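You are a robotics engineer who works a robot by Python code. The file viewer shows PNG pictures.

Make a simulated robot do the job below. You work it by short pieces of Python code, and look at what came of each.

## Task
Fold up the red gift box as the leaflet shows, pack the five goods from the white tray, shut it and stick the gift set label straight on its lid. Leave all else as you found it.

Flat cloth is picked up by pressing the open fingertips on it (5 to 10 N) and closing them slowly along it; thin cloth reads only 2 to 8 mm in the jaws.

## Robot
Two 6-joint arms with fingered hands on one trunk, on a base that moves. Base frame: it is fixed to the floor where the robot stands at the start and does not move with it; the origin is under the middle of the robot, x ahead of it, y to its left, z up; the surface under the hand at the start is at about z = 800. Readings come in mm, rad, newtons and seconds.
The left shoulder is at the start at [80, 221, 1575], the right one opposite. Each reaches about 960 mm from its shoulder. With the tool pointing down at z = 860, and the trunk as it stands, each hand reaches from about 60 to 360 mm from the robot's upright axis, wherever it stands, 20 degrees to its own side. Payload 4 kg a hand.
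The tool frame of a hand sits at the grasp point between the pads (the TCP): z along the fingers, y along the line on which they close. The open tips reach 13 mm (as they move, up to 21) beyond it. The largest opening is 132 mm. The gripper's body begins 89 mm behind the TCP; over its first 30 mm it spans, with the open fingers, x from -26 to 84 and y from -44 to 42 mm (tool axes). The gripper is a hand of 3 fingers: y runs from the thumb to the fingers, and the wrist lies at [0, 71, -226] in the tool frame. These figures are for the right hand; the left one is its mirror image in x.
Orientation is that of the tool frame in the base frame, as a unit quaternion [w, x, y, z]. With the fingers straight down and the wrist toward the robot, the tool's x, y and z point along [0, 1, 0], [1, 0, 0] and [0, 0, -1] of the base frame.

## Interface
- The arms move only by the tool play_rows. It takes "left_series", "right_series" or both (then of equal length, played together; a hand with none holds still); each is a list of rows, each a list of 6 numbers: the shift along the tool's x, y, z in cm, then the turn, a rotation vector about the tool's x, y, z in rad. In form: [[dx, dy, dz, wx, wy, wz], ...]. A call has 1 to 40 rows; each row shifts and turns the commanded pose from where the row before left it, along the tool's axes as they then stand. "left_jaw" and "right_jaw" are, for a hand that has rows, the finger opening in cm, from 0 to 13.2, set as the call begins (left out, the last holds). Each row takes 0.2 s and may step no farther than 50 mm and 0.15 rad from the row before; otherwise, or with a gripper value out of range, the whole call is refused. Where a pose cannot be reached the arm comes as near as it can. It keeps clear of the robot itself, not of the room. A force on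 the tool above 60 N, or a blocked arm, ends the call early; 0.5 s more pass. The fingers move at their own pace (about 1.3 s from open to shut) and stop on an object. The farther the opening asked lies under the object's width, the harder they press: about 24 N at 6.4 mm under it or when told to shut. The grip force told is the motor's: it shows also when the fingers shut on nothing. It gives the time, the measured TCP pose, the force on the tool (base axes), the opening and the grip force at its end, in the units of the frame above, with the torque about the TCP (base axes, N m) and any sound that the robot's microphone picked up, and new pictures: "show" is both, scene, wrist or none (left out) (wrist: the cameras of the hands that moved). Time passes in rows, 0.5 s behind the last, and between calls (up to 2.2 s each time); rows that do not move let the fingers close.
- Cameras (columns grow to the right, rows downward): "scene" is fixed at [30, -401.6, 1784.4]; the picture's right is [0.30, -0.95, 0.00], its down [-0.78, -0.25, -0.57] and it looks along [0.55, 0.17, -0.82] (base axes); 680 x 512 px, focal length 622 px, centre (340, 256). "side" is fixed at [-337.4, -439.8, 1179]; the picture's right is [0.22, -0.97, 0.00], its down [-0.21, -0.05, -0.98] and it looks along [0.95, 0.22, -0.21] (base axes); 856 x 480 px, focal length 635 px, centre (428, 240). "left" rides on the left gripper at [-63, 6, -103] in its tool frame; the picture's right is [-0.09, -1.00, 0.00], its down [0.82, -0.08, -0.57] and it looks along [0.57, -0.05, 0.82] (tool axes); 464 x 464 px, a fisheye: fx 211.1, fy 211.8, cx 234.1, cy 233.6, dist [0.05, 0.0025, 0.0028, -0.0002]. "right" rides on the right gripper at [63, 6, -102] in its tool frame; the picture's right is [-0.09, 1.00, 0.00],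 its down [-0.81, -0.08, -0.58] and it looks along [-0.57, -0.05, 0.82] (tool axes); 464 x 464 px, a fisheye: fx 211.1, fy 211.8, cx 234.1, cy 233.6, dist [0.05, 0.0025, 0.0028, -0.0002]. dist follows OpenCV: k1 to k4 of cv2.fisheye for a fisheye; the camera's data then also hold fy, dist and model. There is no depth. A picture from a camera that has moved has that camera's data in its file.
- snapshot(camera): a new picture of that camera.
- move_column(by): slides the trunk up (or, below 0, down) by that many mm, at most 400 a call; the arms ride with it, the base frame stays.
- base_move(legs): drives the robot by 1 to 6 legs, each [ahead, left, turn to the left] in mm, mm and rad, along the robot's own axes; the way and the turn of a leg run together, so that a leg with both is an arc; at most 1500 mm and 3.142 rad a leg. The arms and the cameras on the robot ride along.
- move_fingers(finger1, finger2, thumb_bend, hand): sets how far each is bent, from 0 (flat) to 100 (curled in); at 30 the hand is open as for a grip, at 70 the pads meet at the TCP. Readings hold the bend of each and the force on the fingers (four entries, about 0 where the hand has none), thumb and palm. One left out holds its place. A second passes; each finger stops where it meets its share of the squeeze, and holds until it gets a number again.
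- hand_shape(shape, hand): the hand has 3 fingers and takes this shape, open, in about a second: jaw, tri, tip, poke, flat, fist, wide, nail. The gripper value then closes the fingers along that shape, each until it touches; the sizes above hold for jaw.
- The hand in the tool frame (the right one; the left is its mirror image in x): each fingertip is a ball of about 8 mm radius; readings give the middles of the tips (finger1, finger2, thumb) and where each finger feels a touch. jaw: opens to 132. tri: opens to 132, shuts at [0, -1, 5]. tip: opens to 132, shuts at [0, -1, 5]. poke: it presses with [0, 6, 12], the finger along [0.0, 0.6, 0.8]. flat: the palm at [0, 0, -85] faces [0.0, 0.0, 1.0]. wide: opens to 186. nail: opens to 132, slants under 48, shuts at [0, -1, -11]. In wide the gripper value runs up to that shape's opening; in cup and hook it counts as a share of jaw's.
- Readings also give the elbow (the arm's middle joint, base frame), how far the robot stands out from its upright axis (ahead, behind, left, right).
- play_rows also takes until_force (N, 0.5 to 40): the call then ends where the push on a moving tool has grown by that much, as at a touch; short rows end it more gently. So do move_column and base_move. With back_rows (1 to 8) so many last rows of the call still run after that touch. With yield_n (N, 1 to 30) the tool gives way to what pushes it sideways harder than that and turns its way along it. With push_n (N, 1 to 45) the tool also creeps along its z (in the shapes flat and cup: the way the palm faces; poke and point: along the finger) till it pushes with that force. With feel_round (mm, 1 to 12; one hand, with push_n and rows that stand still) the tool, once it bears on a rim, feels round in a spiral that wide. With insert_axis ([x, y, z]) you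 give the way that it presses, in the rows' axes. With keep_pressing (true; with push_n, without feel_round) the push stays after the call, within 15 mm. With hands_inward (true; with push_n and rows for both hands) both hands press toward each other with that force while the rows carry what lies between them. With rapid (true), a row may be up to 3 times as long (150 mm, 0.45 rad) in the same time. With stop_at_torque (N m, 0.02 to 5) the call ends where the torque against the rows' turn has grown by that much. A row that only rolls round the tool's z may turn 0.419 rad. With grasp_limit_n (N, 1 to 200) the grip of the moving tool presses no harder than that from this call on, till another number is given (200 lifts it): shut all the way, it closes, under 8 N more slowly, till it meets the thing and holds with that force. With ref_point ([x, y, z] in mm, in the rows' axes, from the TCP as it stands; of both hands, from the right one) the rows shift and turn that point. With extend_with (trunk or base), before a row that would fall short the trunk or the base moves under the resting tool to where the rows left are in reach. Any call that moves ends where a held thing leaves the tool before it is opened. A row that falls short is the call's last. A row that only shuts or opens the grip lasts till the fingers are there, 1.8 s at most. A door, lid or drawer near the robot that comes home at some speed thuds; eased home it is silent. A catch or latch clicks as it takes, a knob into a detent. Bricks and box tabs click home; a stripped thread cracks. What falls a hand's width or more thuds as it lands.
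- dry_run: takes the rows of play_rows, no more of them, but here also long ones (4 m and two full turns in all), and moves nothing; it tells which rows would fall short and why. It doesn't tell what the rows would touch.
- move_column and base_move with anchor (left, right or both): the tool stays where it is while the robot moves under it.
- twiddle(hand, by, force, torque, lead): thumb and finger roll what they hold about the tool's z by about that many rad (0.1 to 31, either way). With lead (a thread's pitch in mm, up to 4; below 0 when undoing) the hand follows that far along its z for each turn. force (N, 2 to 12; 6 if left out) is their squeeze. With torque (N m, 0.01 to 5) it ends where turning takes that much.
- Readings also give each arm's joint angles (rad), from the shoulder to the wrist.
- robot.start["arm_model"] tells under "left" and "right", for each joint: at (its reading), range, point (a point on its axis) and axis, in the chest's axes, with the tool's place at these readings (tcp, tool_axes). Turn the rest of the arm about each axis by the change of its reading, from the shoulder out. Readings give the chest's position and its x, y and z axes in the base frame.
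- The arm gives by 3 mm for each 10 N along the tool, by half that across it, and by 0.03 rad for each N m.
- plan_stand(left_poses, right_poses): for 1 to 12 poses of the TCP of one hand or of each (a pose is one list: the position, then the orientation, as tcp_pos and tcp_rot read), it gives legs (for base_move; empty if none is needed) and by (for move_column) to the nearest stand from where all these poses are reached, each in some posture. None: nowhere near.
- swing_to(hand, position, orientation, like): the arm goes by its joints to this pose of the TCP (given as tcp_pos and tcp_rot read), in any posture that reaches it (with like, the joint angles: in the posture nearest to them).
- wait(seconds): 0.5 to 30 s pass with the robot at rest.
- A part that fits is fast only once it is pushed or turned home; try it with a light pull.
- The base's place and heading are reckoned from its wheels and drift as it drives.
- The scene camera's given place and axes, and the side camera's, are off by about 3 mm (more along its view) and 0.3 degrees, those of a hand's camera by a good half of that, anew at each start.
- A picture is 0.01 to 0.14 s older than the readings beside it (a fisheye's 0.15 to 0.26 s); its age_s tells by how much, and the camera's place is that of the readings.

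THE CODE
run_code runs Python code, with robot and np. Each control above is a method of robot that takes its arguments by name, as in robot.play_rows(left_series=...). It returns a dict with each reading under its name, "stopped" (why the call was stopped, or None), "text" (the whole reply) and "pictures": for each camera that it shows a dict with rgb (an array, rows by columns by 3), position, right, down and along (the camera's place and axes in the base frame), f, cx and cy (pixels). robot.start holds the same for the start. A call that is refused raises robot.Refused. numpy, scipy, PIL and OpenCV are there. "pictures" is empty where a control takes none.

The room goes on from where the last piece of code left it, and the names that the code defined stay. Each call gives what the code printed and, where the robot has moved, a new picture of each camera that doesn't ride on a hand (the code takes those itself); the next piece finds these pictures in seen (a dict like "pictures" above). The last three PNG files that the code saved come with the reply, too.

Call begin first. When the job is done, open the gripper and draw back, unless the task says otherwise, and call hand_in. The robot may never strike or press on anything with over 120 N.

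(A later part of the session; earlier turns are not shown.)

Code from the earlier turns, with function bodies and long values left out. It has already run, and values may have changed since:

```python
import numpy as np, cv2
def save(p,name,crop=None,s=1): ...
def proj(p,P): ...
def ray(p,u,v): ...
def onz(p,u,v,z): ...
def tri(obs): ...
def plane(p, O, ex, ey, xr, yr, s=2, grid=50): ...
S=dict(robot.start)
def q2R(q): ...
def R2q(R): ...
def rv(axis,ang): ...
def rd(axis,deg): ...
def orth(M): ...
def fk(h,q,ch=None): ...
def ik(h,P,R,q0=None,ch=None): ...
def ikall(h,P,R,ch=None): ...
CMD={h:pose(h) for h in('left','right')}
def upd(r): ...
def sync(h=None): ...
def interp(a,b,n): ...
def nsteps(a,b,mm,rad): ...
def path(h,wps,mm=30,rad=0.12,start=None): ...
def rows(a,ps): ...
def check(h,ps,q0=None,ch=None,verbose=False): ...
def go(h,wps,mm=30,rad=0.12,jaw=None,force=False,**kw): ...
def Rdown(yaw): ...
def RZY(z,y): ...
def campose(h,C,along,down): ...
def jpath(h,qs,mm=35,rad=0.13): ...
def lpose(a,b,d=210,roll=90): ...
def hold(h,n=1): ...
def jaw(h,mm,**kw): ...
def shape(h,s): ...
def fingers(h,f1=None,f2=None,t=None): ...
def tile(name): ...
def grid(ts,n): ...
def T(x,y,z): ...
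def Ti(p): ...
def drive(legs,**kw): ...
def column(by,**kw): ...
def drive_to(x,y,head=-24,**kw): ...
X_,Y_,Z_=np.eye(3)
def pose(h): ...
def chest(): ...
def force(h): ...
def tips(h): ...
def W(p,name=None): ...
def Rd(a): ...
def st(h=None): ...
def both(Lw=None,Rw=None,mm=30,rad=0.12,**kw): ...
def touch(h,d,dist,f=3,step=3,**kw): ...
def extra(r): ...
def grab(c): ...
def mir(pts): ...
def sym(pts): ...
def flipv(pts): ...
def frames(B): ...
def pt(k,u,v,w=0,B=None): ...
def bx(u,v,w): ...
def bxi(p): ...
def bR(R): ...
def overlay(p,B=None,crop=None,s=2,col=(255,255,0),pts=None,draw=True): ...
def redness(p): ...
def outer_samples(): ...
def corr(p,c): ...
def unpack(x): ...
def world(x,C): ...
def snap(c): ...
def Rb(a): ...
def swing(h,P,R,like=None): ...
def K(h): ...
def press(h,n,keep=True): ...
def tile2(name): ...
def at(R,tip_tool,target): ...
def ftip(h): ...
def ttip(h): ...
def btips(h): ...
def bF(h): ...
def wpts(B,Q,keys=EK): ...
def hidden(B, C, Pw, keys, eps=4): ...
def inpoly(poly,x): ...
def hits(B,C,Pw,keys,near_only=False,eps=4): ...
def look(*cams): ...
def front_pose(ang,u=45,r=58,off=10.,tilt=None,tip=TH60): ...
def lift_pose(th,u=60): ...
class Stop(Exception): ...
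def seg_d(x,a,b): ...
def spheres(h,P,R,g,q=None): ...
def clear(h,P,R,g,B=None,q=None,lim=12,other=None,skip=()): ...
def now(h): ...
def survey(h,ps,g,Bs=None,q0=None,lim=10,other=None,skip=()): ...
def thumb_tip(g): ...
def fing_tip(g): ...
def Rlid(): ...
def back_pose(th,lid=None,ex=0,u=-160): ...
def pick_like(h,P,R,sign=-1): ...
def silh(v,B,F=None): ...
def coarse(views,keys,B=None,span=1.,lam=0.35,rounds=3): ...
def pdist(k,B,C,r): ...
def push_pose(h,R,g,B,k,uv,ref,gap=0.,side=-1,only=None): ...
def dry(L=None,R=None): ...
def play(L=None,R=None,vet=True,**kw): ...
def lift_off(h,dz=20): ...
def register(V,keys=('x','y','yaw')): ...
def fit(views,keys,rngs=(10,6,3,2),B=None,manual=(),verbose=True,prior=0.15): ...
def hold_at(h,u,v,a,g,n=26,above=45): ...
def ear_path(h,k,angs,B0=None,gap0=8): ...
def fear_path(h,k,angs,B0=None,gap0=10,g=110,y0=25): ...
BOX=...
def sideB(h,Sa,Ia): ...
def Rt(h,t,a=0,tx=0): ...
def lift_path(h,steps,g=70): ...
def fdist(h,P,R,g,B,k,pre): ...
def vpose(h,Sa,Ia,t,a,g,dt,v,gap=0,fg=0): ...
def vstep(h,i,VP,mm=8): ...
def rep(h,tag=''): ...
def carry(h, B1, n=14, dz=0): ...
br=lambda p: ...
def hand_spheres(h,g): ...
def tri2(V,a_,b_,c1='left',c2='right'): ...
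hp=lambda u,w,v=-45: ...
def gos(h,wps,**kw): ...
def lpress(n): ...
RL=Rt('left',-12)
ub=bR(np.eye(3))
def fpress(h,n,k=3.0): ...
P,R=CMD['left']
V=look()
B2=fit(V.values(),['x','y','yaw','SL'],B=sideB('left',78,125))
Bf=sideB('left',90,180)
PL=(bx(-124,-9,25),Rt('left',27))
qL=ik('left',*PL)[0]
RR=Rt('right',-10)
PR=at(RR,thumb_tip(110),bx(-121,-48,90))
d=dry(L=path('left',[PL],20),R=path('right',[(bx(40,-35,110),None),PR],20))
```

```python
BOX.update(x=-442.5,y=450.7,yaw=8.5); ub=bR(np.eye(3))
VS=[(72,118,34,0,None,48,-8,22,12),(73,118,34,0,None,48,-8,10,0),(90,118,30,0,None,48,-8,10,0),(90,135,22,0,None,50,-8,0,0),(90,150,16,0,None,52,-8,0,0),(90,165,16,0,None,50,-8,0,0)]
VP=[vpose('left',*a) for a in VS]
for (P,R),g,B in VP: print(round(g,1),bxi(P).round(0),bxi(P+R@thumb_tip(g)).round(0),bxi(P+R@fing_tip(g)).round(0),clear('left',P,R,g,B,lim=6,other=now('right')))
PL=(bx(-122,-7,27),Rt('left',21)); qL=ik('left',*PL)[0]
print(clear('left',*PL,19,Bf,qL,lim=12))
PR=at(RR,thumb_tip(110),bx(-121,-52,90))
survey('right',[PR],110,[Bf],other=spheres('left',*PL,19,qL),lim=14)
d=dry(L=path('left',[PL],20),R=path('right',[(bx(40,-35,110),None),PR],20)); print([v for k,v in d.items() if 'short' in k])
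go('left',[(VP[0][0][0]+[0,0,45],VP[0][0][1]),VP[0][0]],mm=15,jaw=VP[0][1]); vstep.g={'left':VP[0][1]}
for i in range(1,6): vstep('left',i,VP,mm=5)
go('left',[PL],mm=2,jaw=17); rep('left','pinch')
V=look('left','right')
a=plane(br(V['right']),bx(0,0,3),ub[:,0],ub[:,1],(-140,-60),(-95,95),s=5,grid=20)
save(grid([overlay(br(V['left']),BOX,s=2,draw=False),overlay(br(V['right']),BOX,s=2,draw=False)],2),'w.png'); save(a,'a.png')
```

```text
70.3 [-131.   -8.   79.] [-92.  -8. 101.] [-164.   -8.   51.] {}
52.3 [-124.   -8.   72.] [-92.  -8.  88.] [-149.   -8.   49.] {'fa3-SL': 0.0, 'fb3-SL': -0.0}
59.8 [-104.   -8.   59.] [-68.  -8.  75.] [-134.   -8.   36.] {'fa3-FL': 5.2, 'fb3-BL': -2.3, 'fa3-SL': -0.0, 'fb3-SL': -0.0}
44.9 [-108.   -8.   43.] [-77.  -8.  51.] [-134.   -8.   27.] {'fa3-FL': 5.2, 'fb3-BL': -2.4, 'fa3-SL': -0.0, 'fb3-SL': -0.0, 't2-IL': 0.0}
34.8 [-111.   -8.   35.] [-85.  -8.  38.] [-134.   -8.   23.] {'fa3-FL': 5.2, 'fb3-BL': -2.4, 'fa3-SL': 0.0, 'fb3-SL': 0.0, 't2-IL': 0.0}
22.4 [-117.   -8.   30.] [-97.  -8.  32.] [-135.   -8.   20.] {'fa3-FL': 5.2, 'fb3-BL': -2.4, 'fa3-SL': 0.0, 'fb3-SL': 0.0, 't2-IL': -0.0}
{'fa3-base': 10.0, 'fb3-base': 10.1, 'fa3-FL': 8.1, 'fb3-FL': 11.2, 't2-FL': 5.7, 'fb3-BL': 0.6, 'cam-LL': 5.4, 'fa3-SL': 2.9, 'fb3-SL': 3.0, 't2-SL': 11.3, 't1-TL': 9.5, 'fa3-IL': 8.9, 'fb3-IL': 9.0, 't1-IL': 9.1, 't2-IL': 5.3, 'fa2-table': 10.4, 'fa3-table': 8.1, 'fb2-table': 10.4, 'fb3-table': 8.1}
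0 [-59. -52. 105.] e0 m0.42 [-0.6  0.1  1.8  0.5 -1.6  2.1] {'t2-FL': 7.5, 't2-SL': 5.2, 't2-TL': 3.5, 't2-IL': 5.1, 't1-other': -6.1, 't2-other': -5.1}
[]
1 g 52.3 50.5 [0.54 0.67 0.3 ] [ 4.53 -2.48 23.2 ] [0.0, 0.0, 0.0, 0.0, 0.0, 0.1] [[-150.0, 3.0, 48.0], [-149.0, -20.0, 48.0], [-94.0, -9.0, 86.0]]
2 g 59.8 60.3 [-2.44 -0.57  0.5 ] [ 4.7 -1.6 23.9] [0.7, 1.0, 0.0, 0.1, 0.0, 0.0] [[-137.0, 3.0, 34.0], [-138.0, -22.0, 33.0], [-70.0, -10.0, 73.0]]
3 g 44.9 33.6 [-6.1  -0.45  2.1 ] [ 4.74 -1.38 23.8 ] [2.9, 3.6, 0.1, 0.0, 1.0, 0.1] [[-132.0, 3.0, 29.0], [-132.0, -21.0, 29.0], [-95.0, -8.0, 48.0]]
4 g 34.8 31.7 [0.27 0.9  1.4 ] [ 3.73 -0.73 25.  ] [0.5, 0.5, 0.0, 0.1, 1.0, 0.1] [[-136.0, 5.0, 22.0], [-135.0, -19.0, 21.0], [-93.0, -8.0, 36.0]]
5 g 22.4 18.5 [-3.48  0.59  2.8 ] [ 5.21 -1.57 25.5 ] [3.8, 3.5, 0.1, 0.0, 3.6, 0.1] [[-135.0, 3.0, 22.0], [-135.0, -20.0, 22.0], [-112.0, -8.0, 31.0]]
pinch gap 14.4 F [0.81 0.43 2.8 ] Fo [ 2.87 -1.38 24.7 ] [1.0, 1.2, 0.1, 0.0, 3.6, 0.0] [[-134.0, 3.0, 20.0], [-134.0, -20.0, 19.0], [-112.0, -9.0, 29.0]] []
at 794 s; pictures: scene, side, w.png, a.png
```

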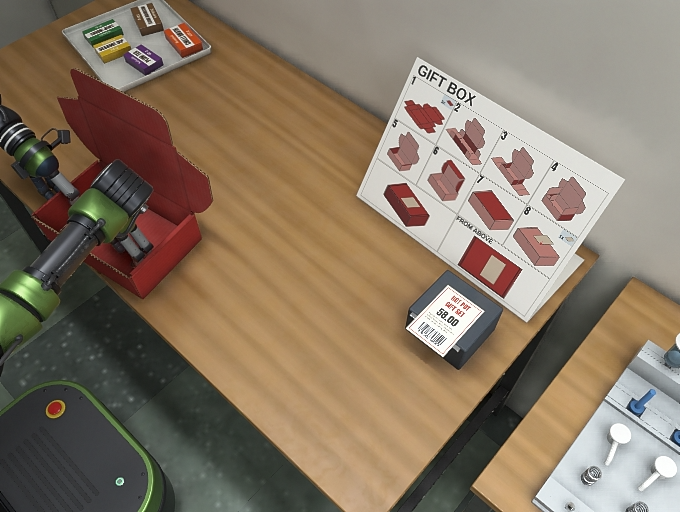

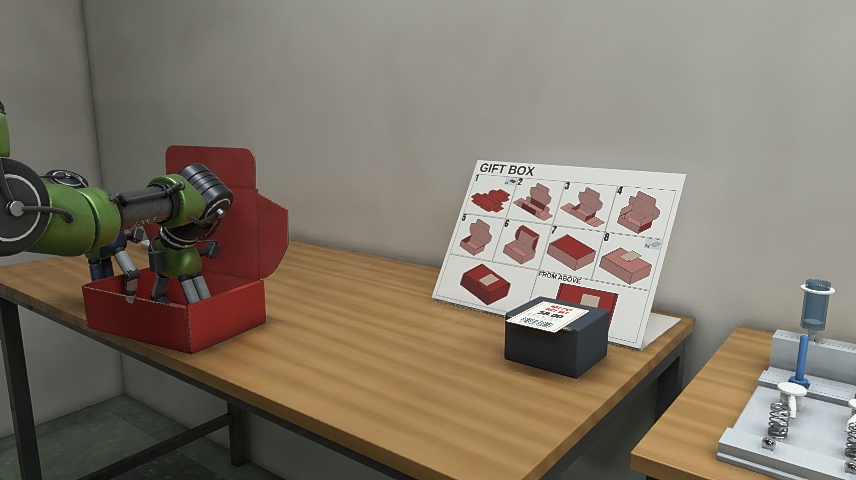

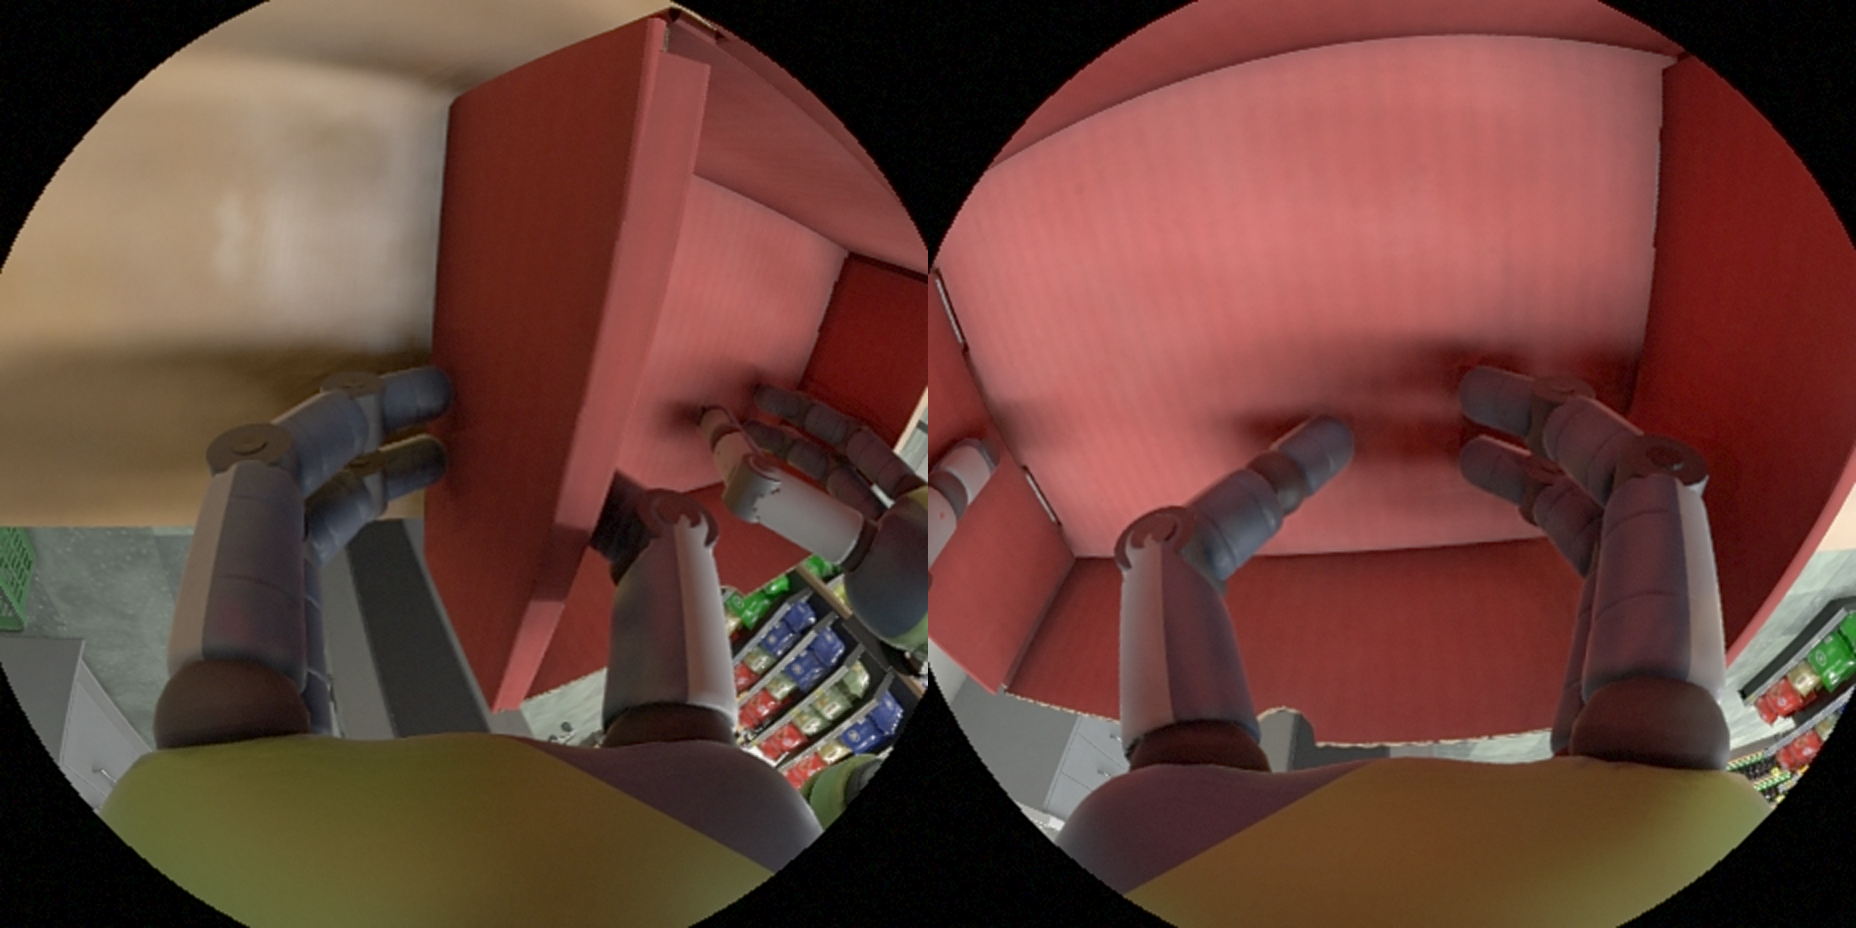

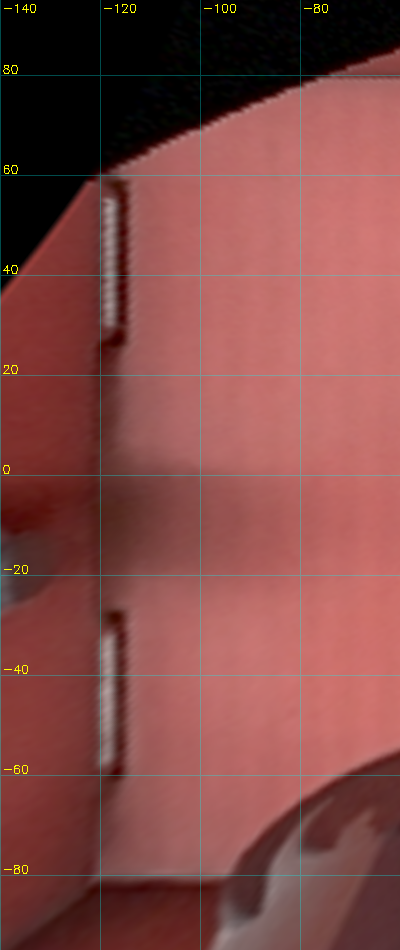

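```python
lift_off('right',25); sync('left'); rep('left','after lift')
RR=Rt('right',-5); tp=lambda u,w,v=-55: at(RR,thumb_tip(110),bx(u,v,w))
survey('right',[tp(-40,110),tp(-80,105),tp(-119.5,100),tp(-119.5,86)],110,[Bf]*4,other=now('left'),lim=5)
gos('right',[(bx(30,-40,105),RR)],mm=20,jaw=110); play(R=hold('right',2)); sync('right')
gos('right',[tp(-80,105),tp(-119.5,99)],mm=10); play(R=hold('right',2)); rep('right','above'); rep('left')
V=look('left','right')
save(grid([overlay(br(V['left']),BOX,s=2,draw=False),overlay(br(V['right']),Bf,s=2,draw=True)],2),'w.png')
```

```text
>> stopped in row 2 (left hand): the held thing left the tool; the commanded pose is now the measured one []
after lift gap 17.0 F [ 0.25  0.59 -0.7 ] Fo [0.02 0.32 0.9 ] [0.2, 0.5, 0.0, 0.0, 1.4, 0.1] [[-138.0, 5.0, 14.0], [-138.0, -19.0, 15.0], [-106.0, -7.0, 28.0]] []
0 [ 24. -55. 120.] e0 m0.30 [-0.4 -0.   1.9  0.6 -1.7  2. ] {}
1 [-16. -55. 115.] e0 m0.37 [-0.5 -0.   1.9  0.6 -1.6  2. ] {}
2 [-56. -55. 110.] e0 m0.44 [-0.6  0.   1.8  0.5 -1.6  2.1] {'t1-other': 1.6, 't2-other': 1.9}
3 [-56. -55.  96.] e0 m0.47 [-0.6  0.   1.8  0.5 -1.5  2.1] {'t2-FL': 3.6, 't2-SL': 1.6, 't2-TL': -0.5, 't2-IL': 1.0, 't1-other': 0.1, 't2-other': 1.1}
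above gap 109.7 F [0.64 0.7  0.3 ] Fo [-0.55 -0.26  0.2 ] [0.0, 0.0, 0.0, 0.0, 0.0, 0.0] [[8.0, -45.0, 109.0], [7.0, -69.0, 108.0], [-118.0, -56.0, 99.0]] []
 gap 17.6 F [-0.55 -0.26  0.2 ] Fo [0.64 0.7  0.3 ] [0.3, 0.8, 0.0, 0.1, 1.4, 0.0] [[-137.0, 5.0, 13.0], [-137.0, -19.0, 14.0], [-105.0, -7.0, 27.0]] []
at 801 s; pictures: scene, side, w.png
```

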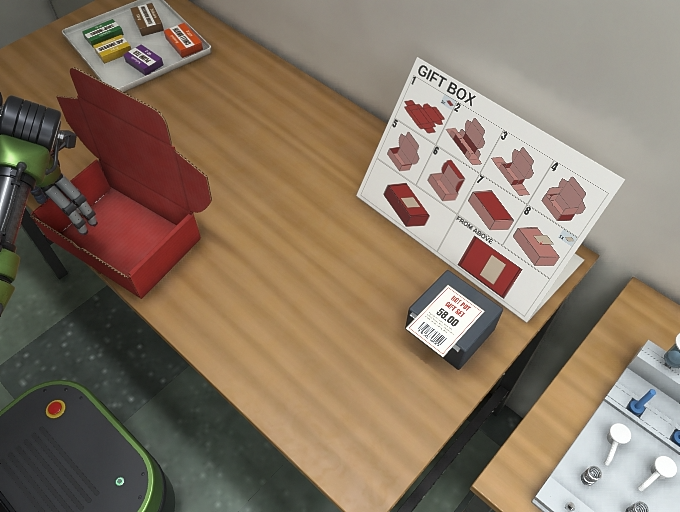

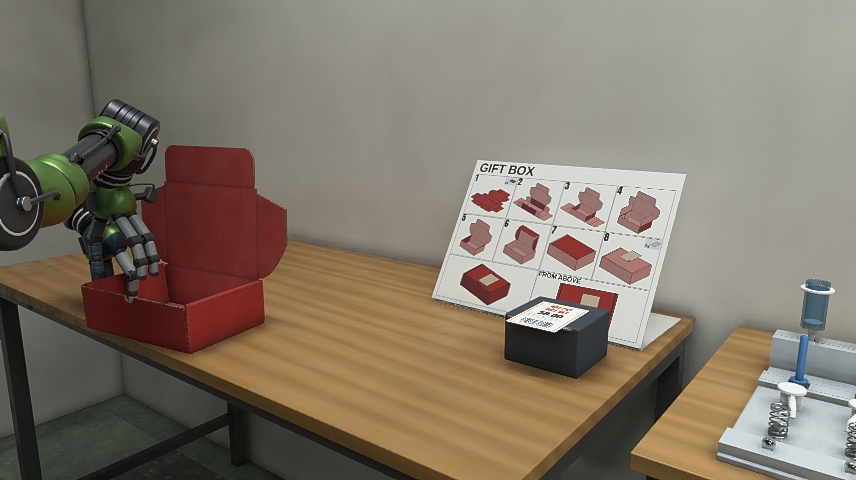

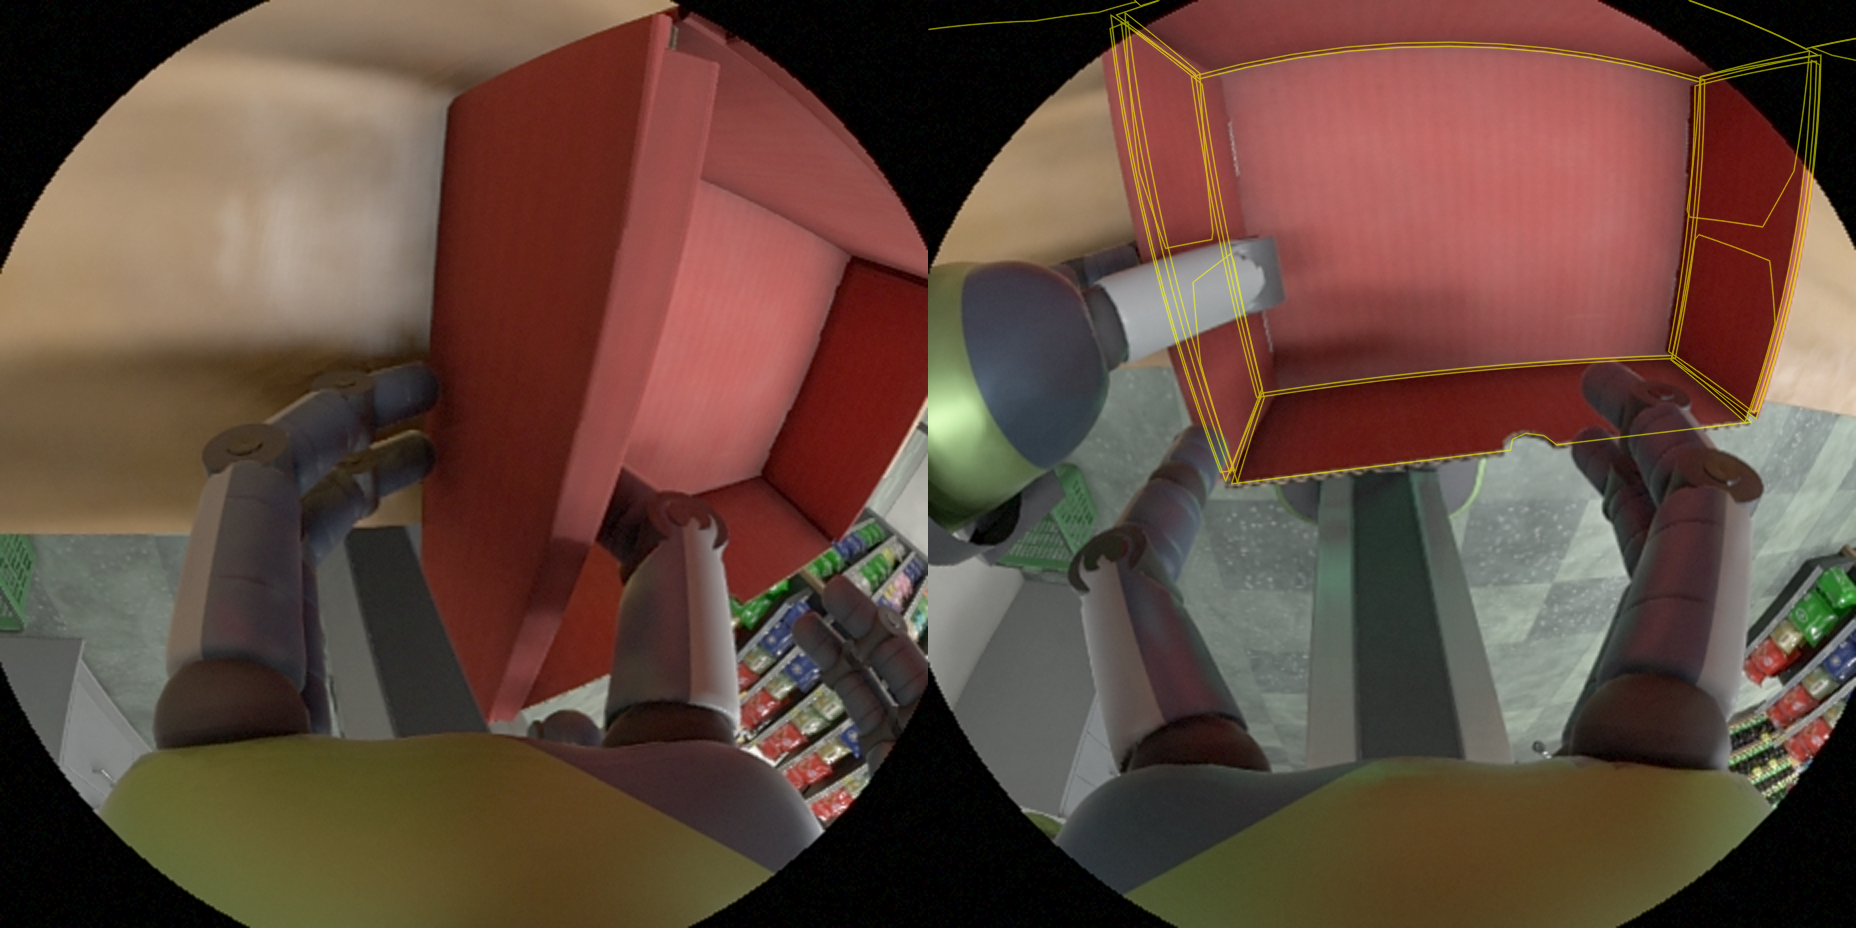

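```python
sync('left')
jaw('left',0,grasp_limit_n=4); play(L=hold('left',4)); rep('left','4N')
V=look('left','right')
ub=bR(np.eye(3))
a=plane(br(V['right']),bx(0,0,3),ub[:,0],ub[:,1],(-150,-70),(-95,95),s=5,grid=10)
b=plane(br(V['right']),bx(0,0,80),ub[:,0],ub[:,1],(-150,-70),(-95,95),s=5,grid=10)
c=plane(br(V['left']),bx(0,0,80),ub[:,0],ub[:,1],(-150,-70),(-95,95),s=5,grid=10)
save(grid([a,b,c],3),'a.png'); print(btips('right'))
```

```text
4N gap 15.1 F [ 0.02  1.04 -0.3 ] Fo [-0.28  0.65 -0.4 ] [0.9, 0.8, 0.1, 0.0, 1.5, 0.1] [[-134.0, 3.0, 16.0], [-133.0, -21.0, 16.0], [-109.0, -9.0, 28.0]] []
[[   7.84  -44.66  109.16]
 [   7.39  -68.66  107.97]
 [-118.29  -56.44   99.15]]
at 804 s; pictures: scene, side, a.png
```

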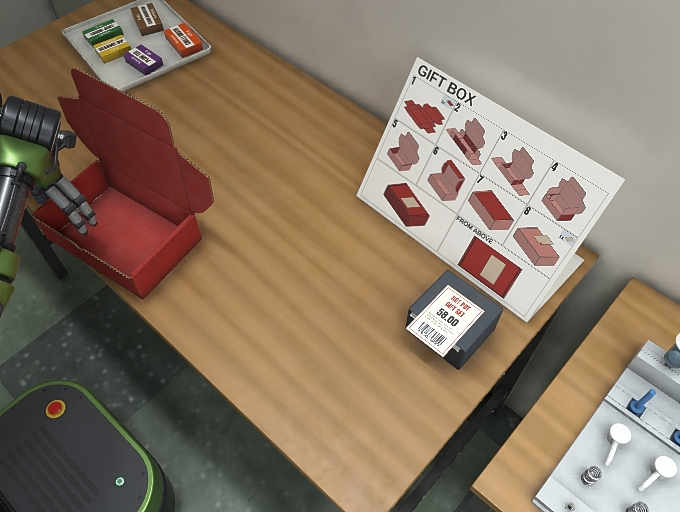

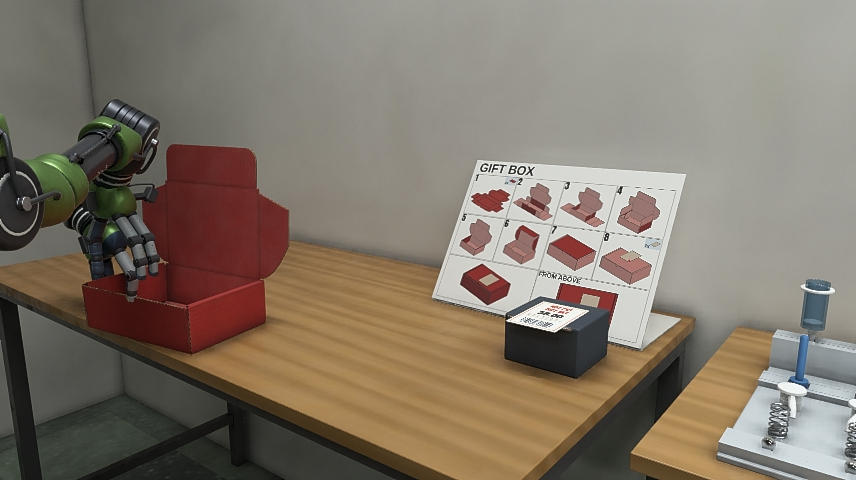

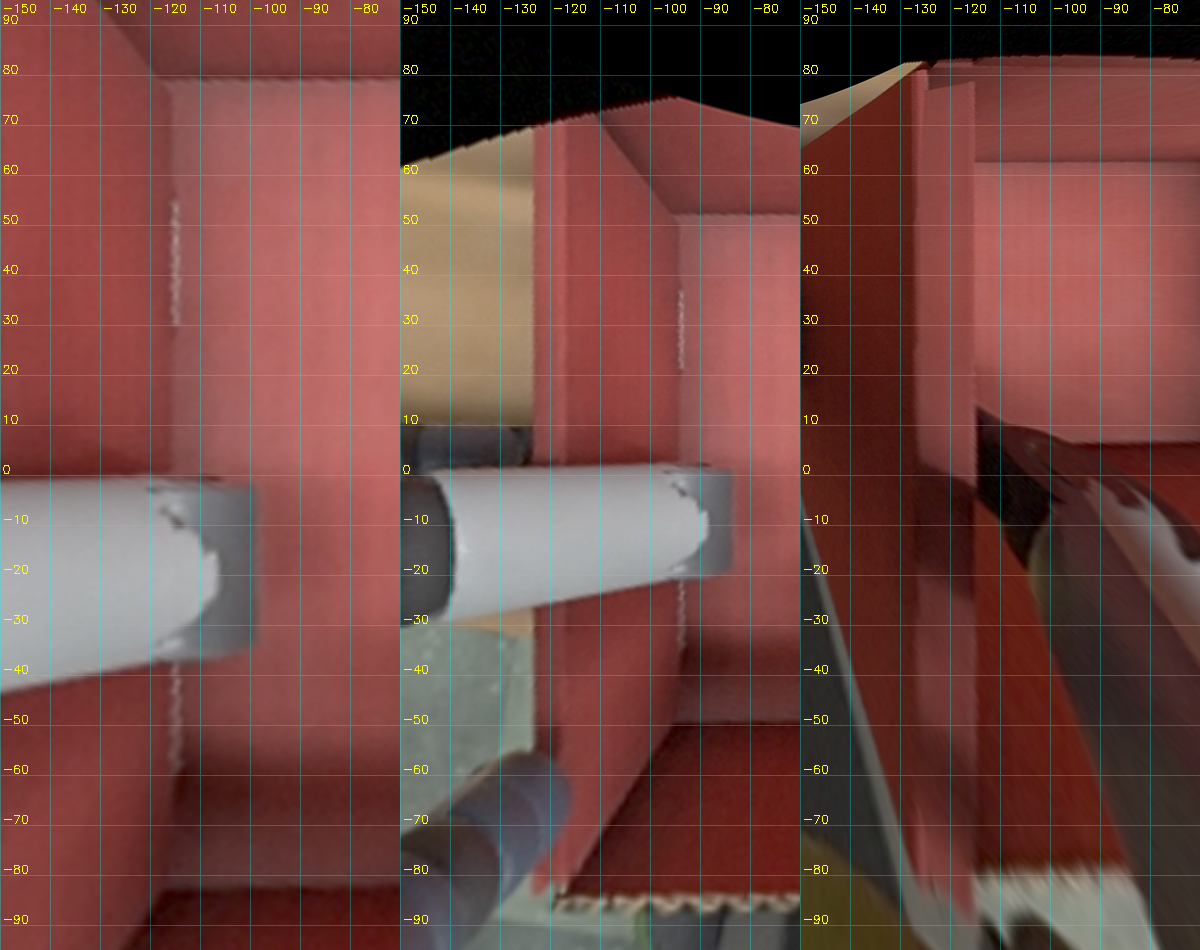

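```python
jaw('left',0,grasp_limit_n=7); play(L=hold('left',3)); rep('left','7N')
gos('right',[tp(-120.5,96)],mm=3)
touch('right',-Z_,12,3,step=2); sync('right'); rep('right','touch')
for n in (10,18,26,34):
    fpress('right',n,3.0); print('   L',bF('left'),S['left_finger forces'],S['left_finger_gap'])
V=look('left','right')
a=plane(br(V['right']),bx(0,0,3),ub[:,0],ub[:,1],(-150,-70),(-95,95),s=5,grid=10)
b=plane(br(V['right']),bx(0,0,80),ub[:,0],ub[:,1],(-150,-70),(-95,95),s=5,grid=10)
c=plane(br(V['left']),bx(0,0,80),ub[:,0],ub[:,1],(-150,-70),(-95,95),s=5,grid=10)
save(grid([a,b,c],3),'a.png')
```

```text
7N gap 11.4 F [0.7  0.09 0.  ] Fo [ 0.13 -0.48 -0.5 ] [2.1, 2.5, 0.0, 0.0, 4.7, 0.0] [[-132.0, 4.0, 16.0], [-132.0, -21.0, 16.0], [-109.0, -8.0, 27.0]] []
  >> stopped in row 6 (right hand): the force on the tool changed by as much as was asked; the commanded pose now lies on the row's line, as far along as the tool got []
touch gap 109.3 F [-0.47  0.18  1.7 ] Fo [-0.01 -0.73 -0.4 ] [0.1, 0.1, 0.1, 0.0, 1.0, 0.1] [[5.0, -43.0, 98.0], [5.0, -67.0, 97.0], [-121.0, -55.0, 89.0]] []
right press [-0.4   0.31 10.1 ] [[4.5, -45.3, 93.9], [4.0, -69.3, 92.8], [-120.9, -56.9, 85.2]]
   L [-1.03  0.34 -0.2 ] [2.2, 2.3, 0.1, 0.0, 4.6, 0.0] 11.5
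right press [-0.73  0.01 16.1 ] [[2.6, -43.5, 91.2], [2.2, -67.5, 90.0], [-124.0, -54.8, 84.7]]
   L [-0.36  0.94  0.1 ] [2.3, 2.4, 0.0, 0.1, 4.4, 0.0] 11.5
right press [-4.56  1.85  2.7 ] [[-0.0, -43.6, 69.9], [2.6, -67.6, 69.9], [-123.0, -55.3, 60.6]]
   L [ 4.67  0.36 -0.7 ] [2.7, 0.2, 0.0, 0.0, 7.2, 0.0] 11.0
right press [-5.92  3.03  5.4 ] [[3.5, -42.5, 51.7], [5.6, -66.5, 53.2], [-124.8, -54.8, 43.6]]
   L [ 5.66 -0.2   0.  ] [2.8, 0.7, 0.0, 0.1, 8.5, 0.0] 9.5
at 820 s; pictures: scene, side, a.png
```

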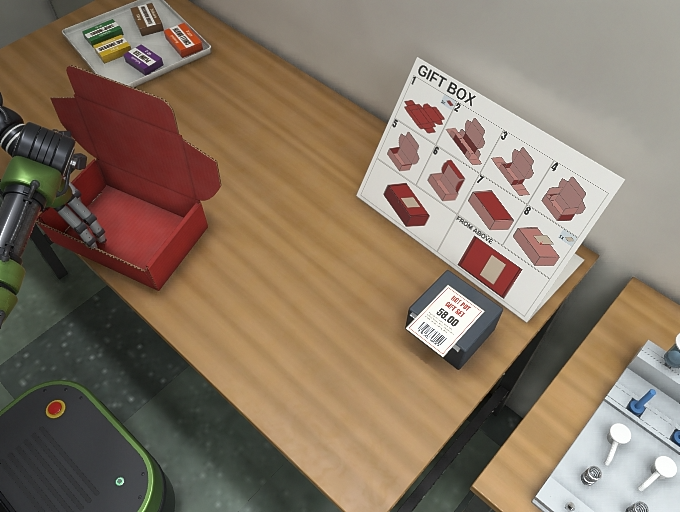

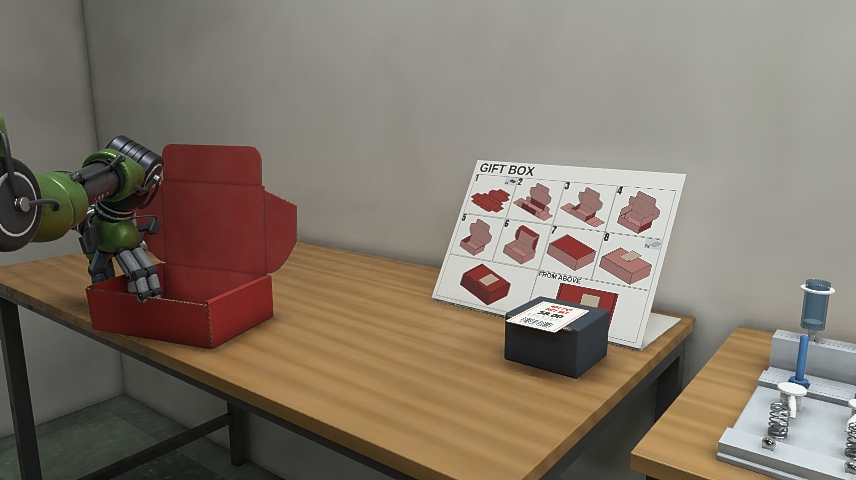

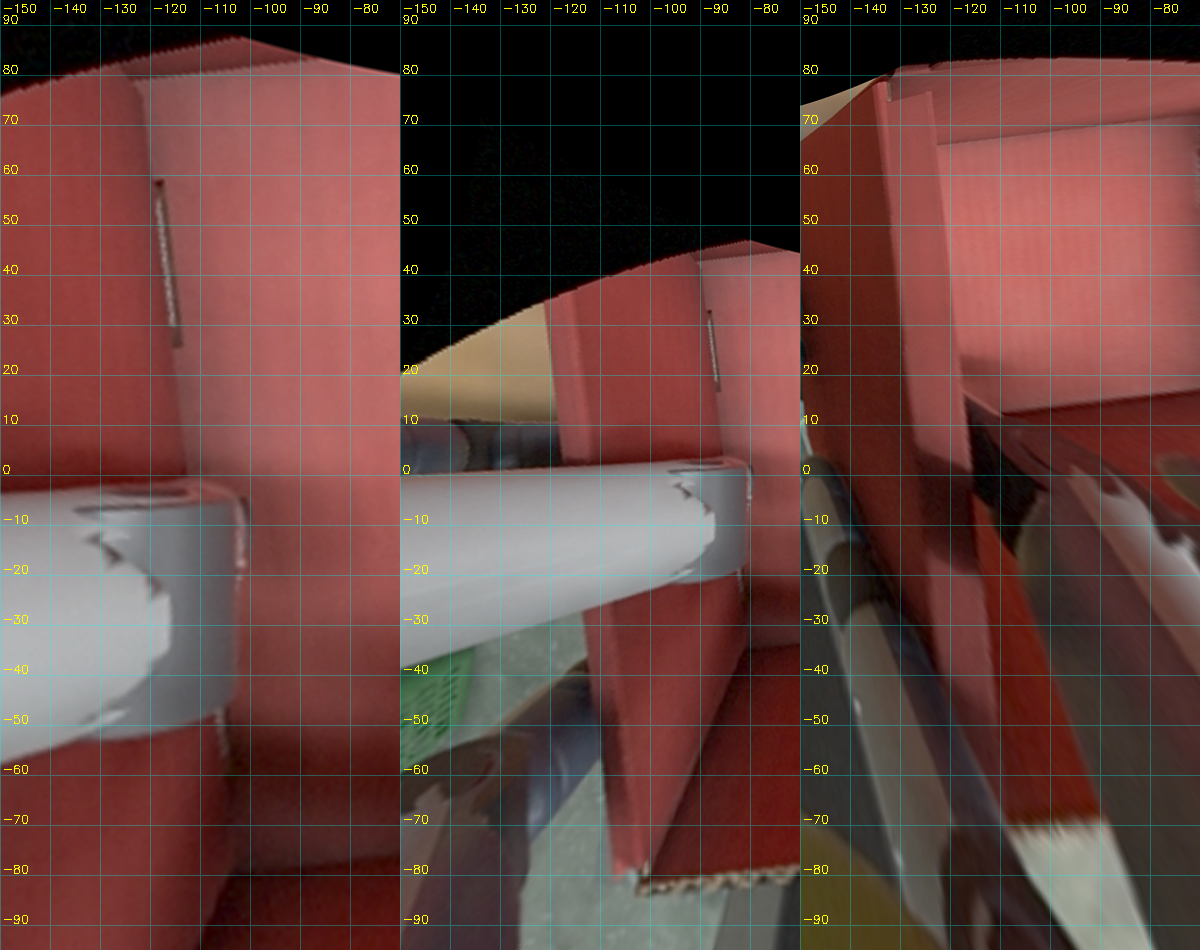

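```python
def fpress(h,n,k=3.0,maxd=4):
    z0=pose(h)[0][2]
    for i in range(4):
        f=bF(h)[2]
        if abs(f-n)<max(1.2,0.12*n): break
        P,R=CMD[h]; gos(h,[(P+[0,0,-np.clip((n-f)/k,-4,4)],R)],mm=2)
        if bF(h)[2]<f-3 and n>f: print('SLIP'); raise Stop('slip')
    print(h,'press',bF(h),btips(h).round(1).tolist())
P,R=CMD['right']
gos('right',[(P+[0,0,30],R),(P+[0,0,68],R)],mm=6); play(R=hold('right',2)); sync(); rep('right'); rep('left')
V=look()
B2=coarse(V.values(),['x','y','yaw'],{**Bf,'x':-432,'y':466,'yaw':15})
B2=fit(V.values(),['x','y','yaw'],B=B2)
save(grid([overlay(br(V['left']),B2,s=2,draw=False),overlay(br(V['right']),B2,s=2)],2),'w.png')
```

```text
>> stopped in row 10 (right hand): the held thing left the tool; the commanded pose is now the measured one []
 gap 108.8 F [ 0.36  0.93 -0.1 ] Fo [-0.19 -1.19 -0.7 ] [0.0, 0.0, 0.1, 0.0, 0.0, 0.1] [[6.0, -44.0, 118.0], [7.0, -67.0, 118.0], [-120.0, -56.0, 107.0]] []
 gap 10.7 F [-0.19 -1.19 -0.7 ] Fo [ 0.36  0.93 -0.1 ] [3.9, 2.5, 0.0, 0.0, 6.4, 0.0] [[-131.0, 5.0, 17.0], [-130.0, -19.0, 18.0], [-108.0, -7.0, 27.0]] []
coarse {'x': -442.0, 'y': 463.3, 'yaw': 13.2}
fit {'x': (-441.3, 0.1), 'y': (464.0, 0.2), 'yaw': (13.6, 0.1)} n [220, 176, 20, 50]
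at 825 s; pictures: scene, side, w.png
```

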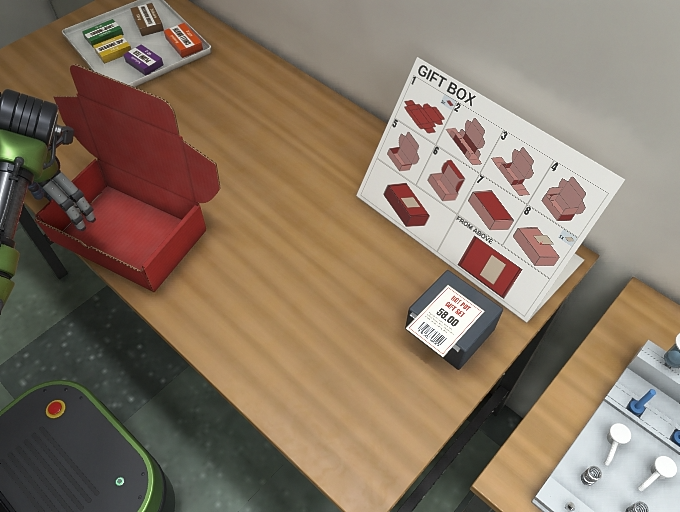

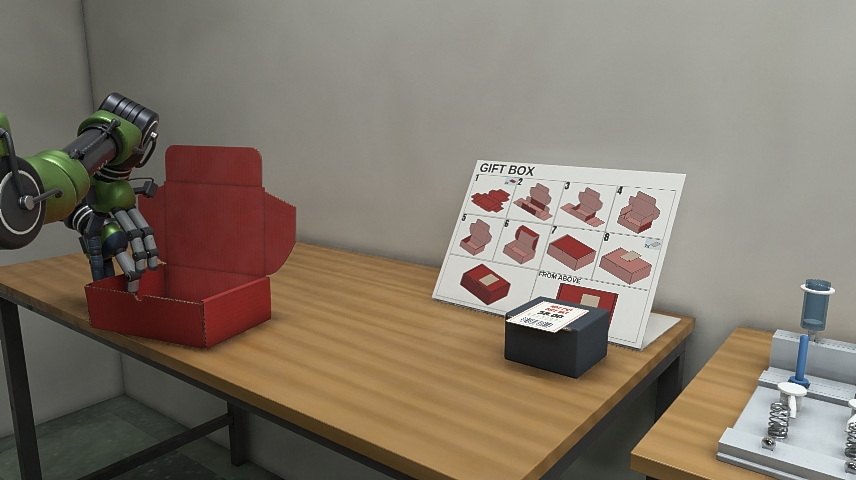

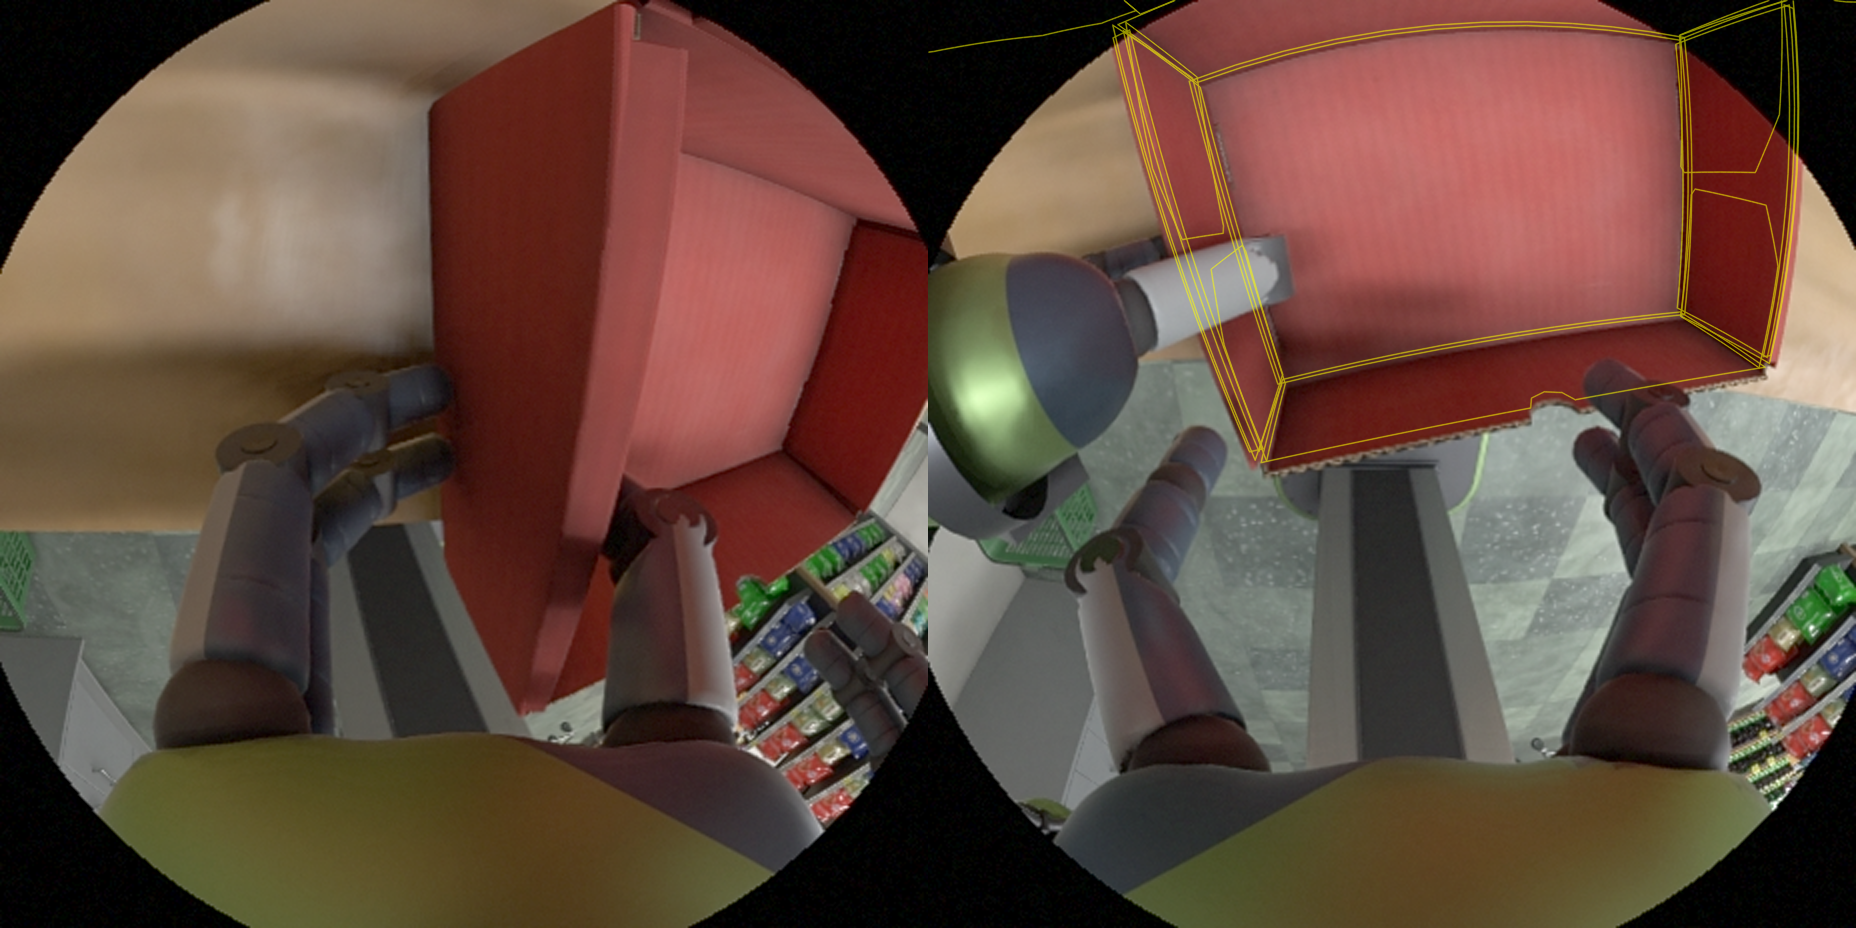

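```python
BOX.update({k:B2[k] for k in ('x','y','yaw')}); BOX['x']-=1; ub=bR(np.eye(3)); BOX.update(SL=90,IL=178)
gos('right',[(bx(25,-25,100),Rt('right',15))],mm=15); gos('right',[(bx(-5,-20,50),Rt('right',25))],mm=15,jaw=60); play(R=hold('right',2))
def tabview(c='right',s=-1):
    p=br(snap(c)); return plane(p,bx(0,0,3),ub[:,0],ub[:,1],(-135,-95) if s<0 else (95,135),(-90,90),s=6,grid=10)
ims=[tabview()]
for g in (16,20,24):
    try: jaw('left',g,grasp_limit_n=200)
    except Stop as e: print(e); sync()
    rep('left',g); ims.append(tabview())
save(grid(ims,4),'a.png')
V=look('left','right')
save(grid([overlay(br(V['left']),B2,s=2,draw=False),overlay(br(V['right']),B2,s=2,draw=False)],2),'w.png')
```

```text
16 gap 15.1 F [ 0.23 -0.16 -0.6 ] Fo [-0.94  0.13  0.3 ] [0.2, 0.0, 0.1, 0.0, 0.4, 0.1] [[-138.0, 4.0, 16.0], [-137.0, -21.0, 17.0], [-108.0, -11.0, 28.0]] []
20 gap 21.4 F [ 0.5  0.6 -0.4] Fo [0.03 0.41 0.6 ] [0.2, 0.0, 0.0, 0.2, 0.4, 0.0] [[-137.0, 4.0, 16.0], [-138.0, -20.0, 17.0], [-105.0, -10.0, 30.0]] []
24 gap 23.5 F [ 0.58  0.72 -0.2 ] Fo [1.3  0.14 0.3 ] [0.0, 0.0, 0.1, 0.1, 0.3, 0.1] [[-140.0, 4.0, 15.0], [-142.0, -20.0, 15.0], [-103.0, -10.0, 30.0]] []
at 831 s; pictures: scene, side, a.png, w.png
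```

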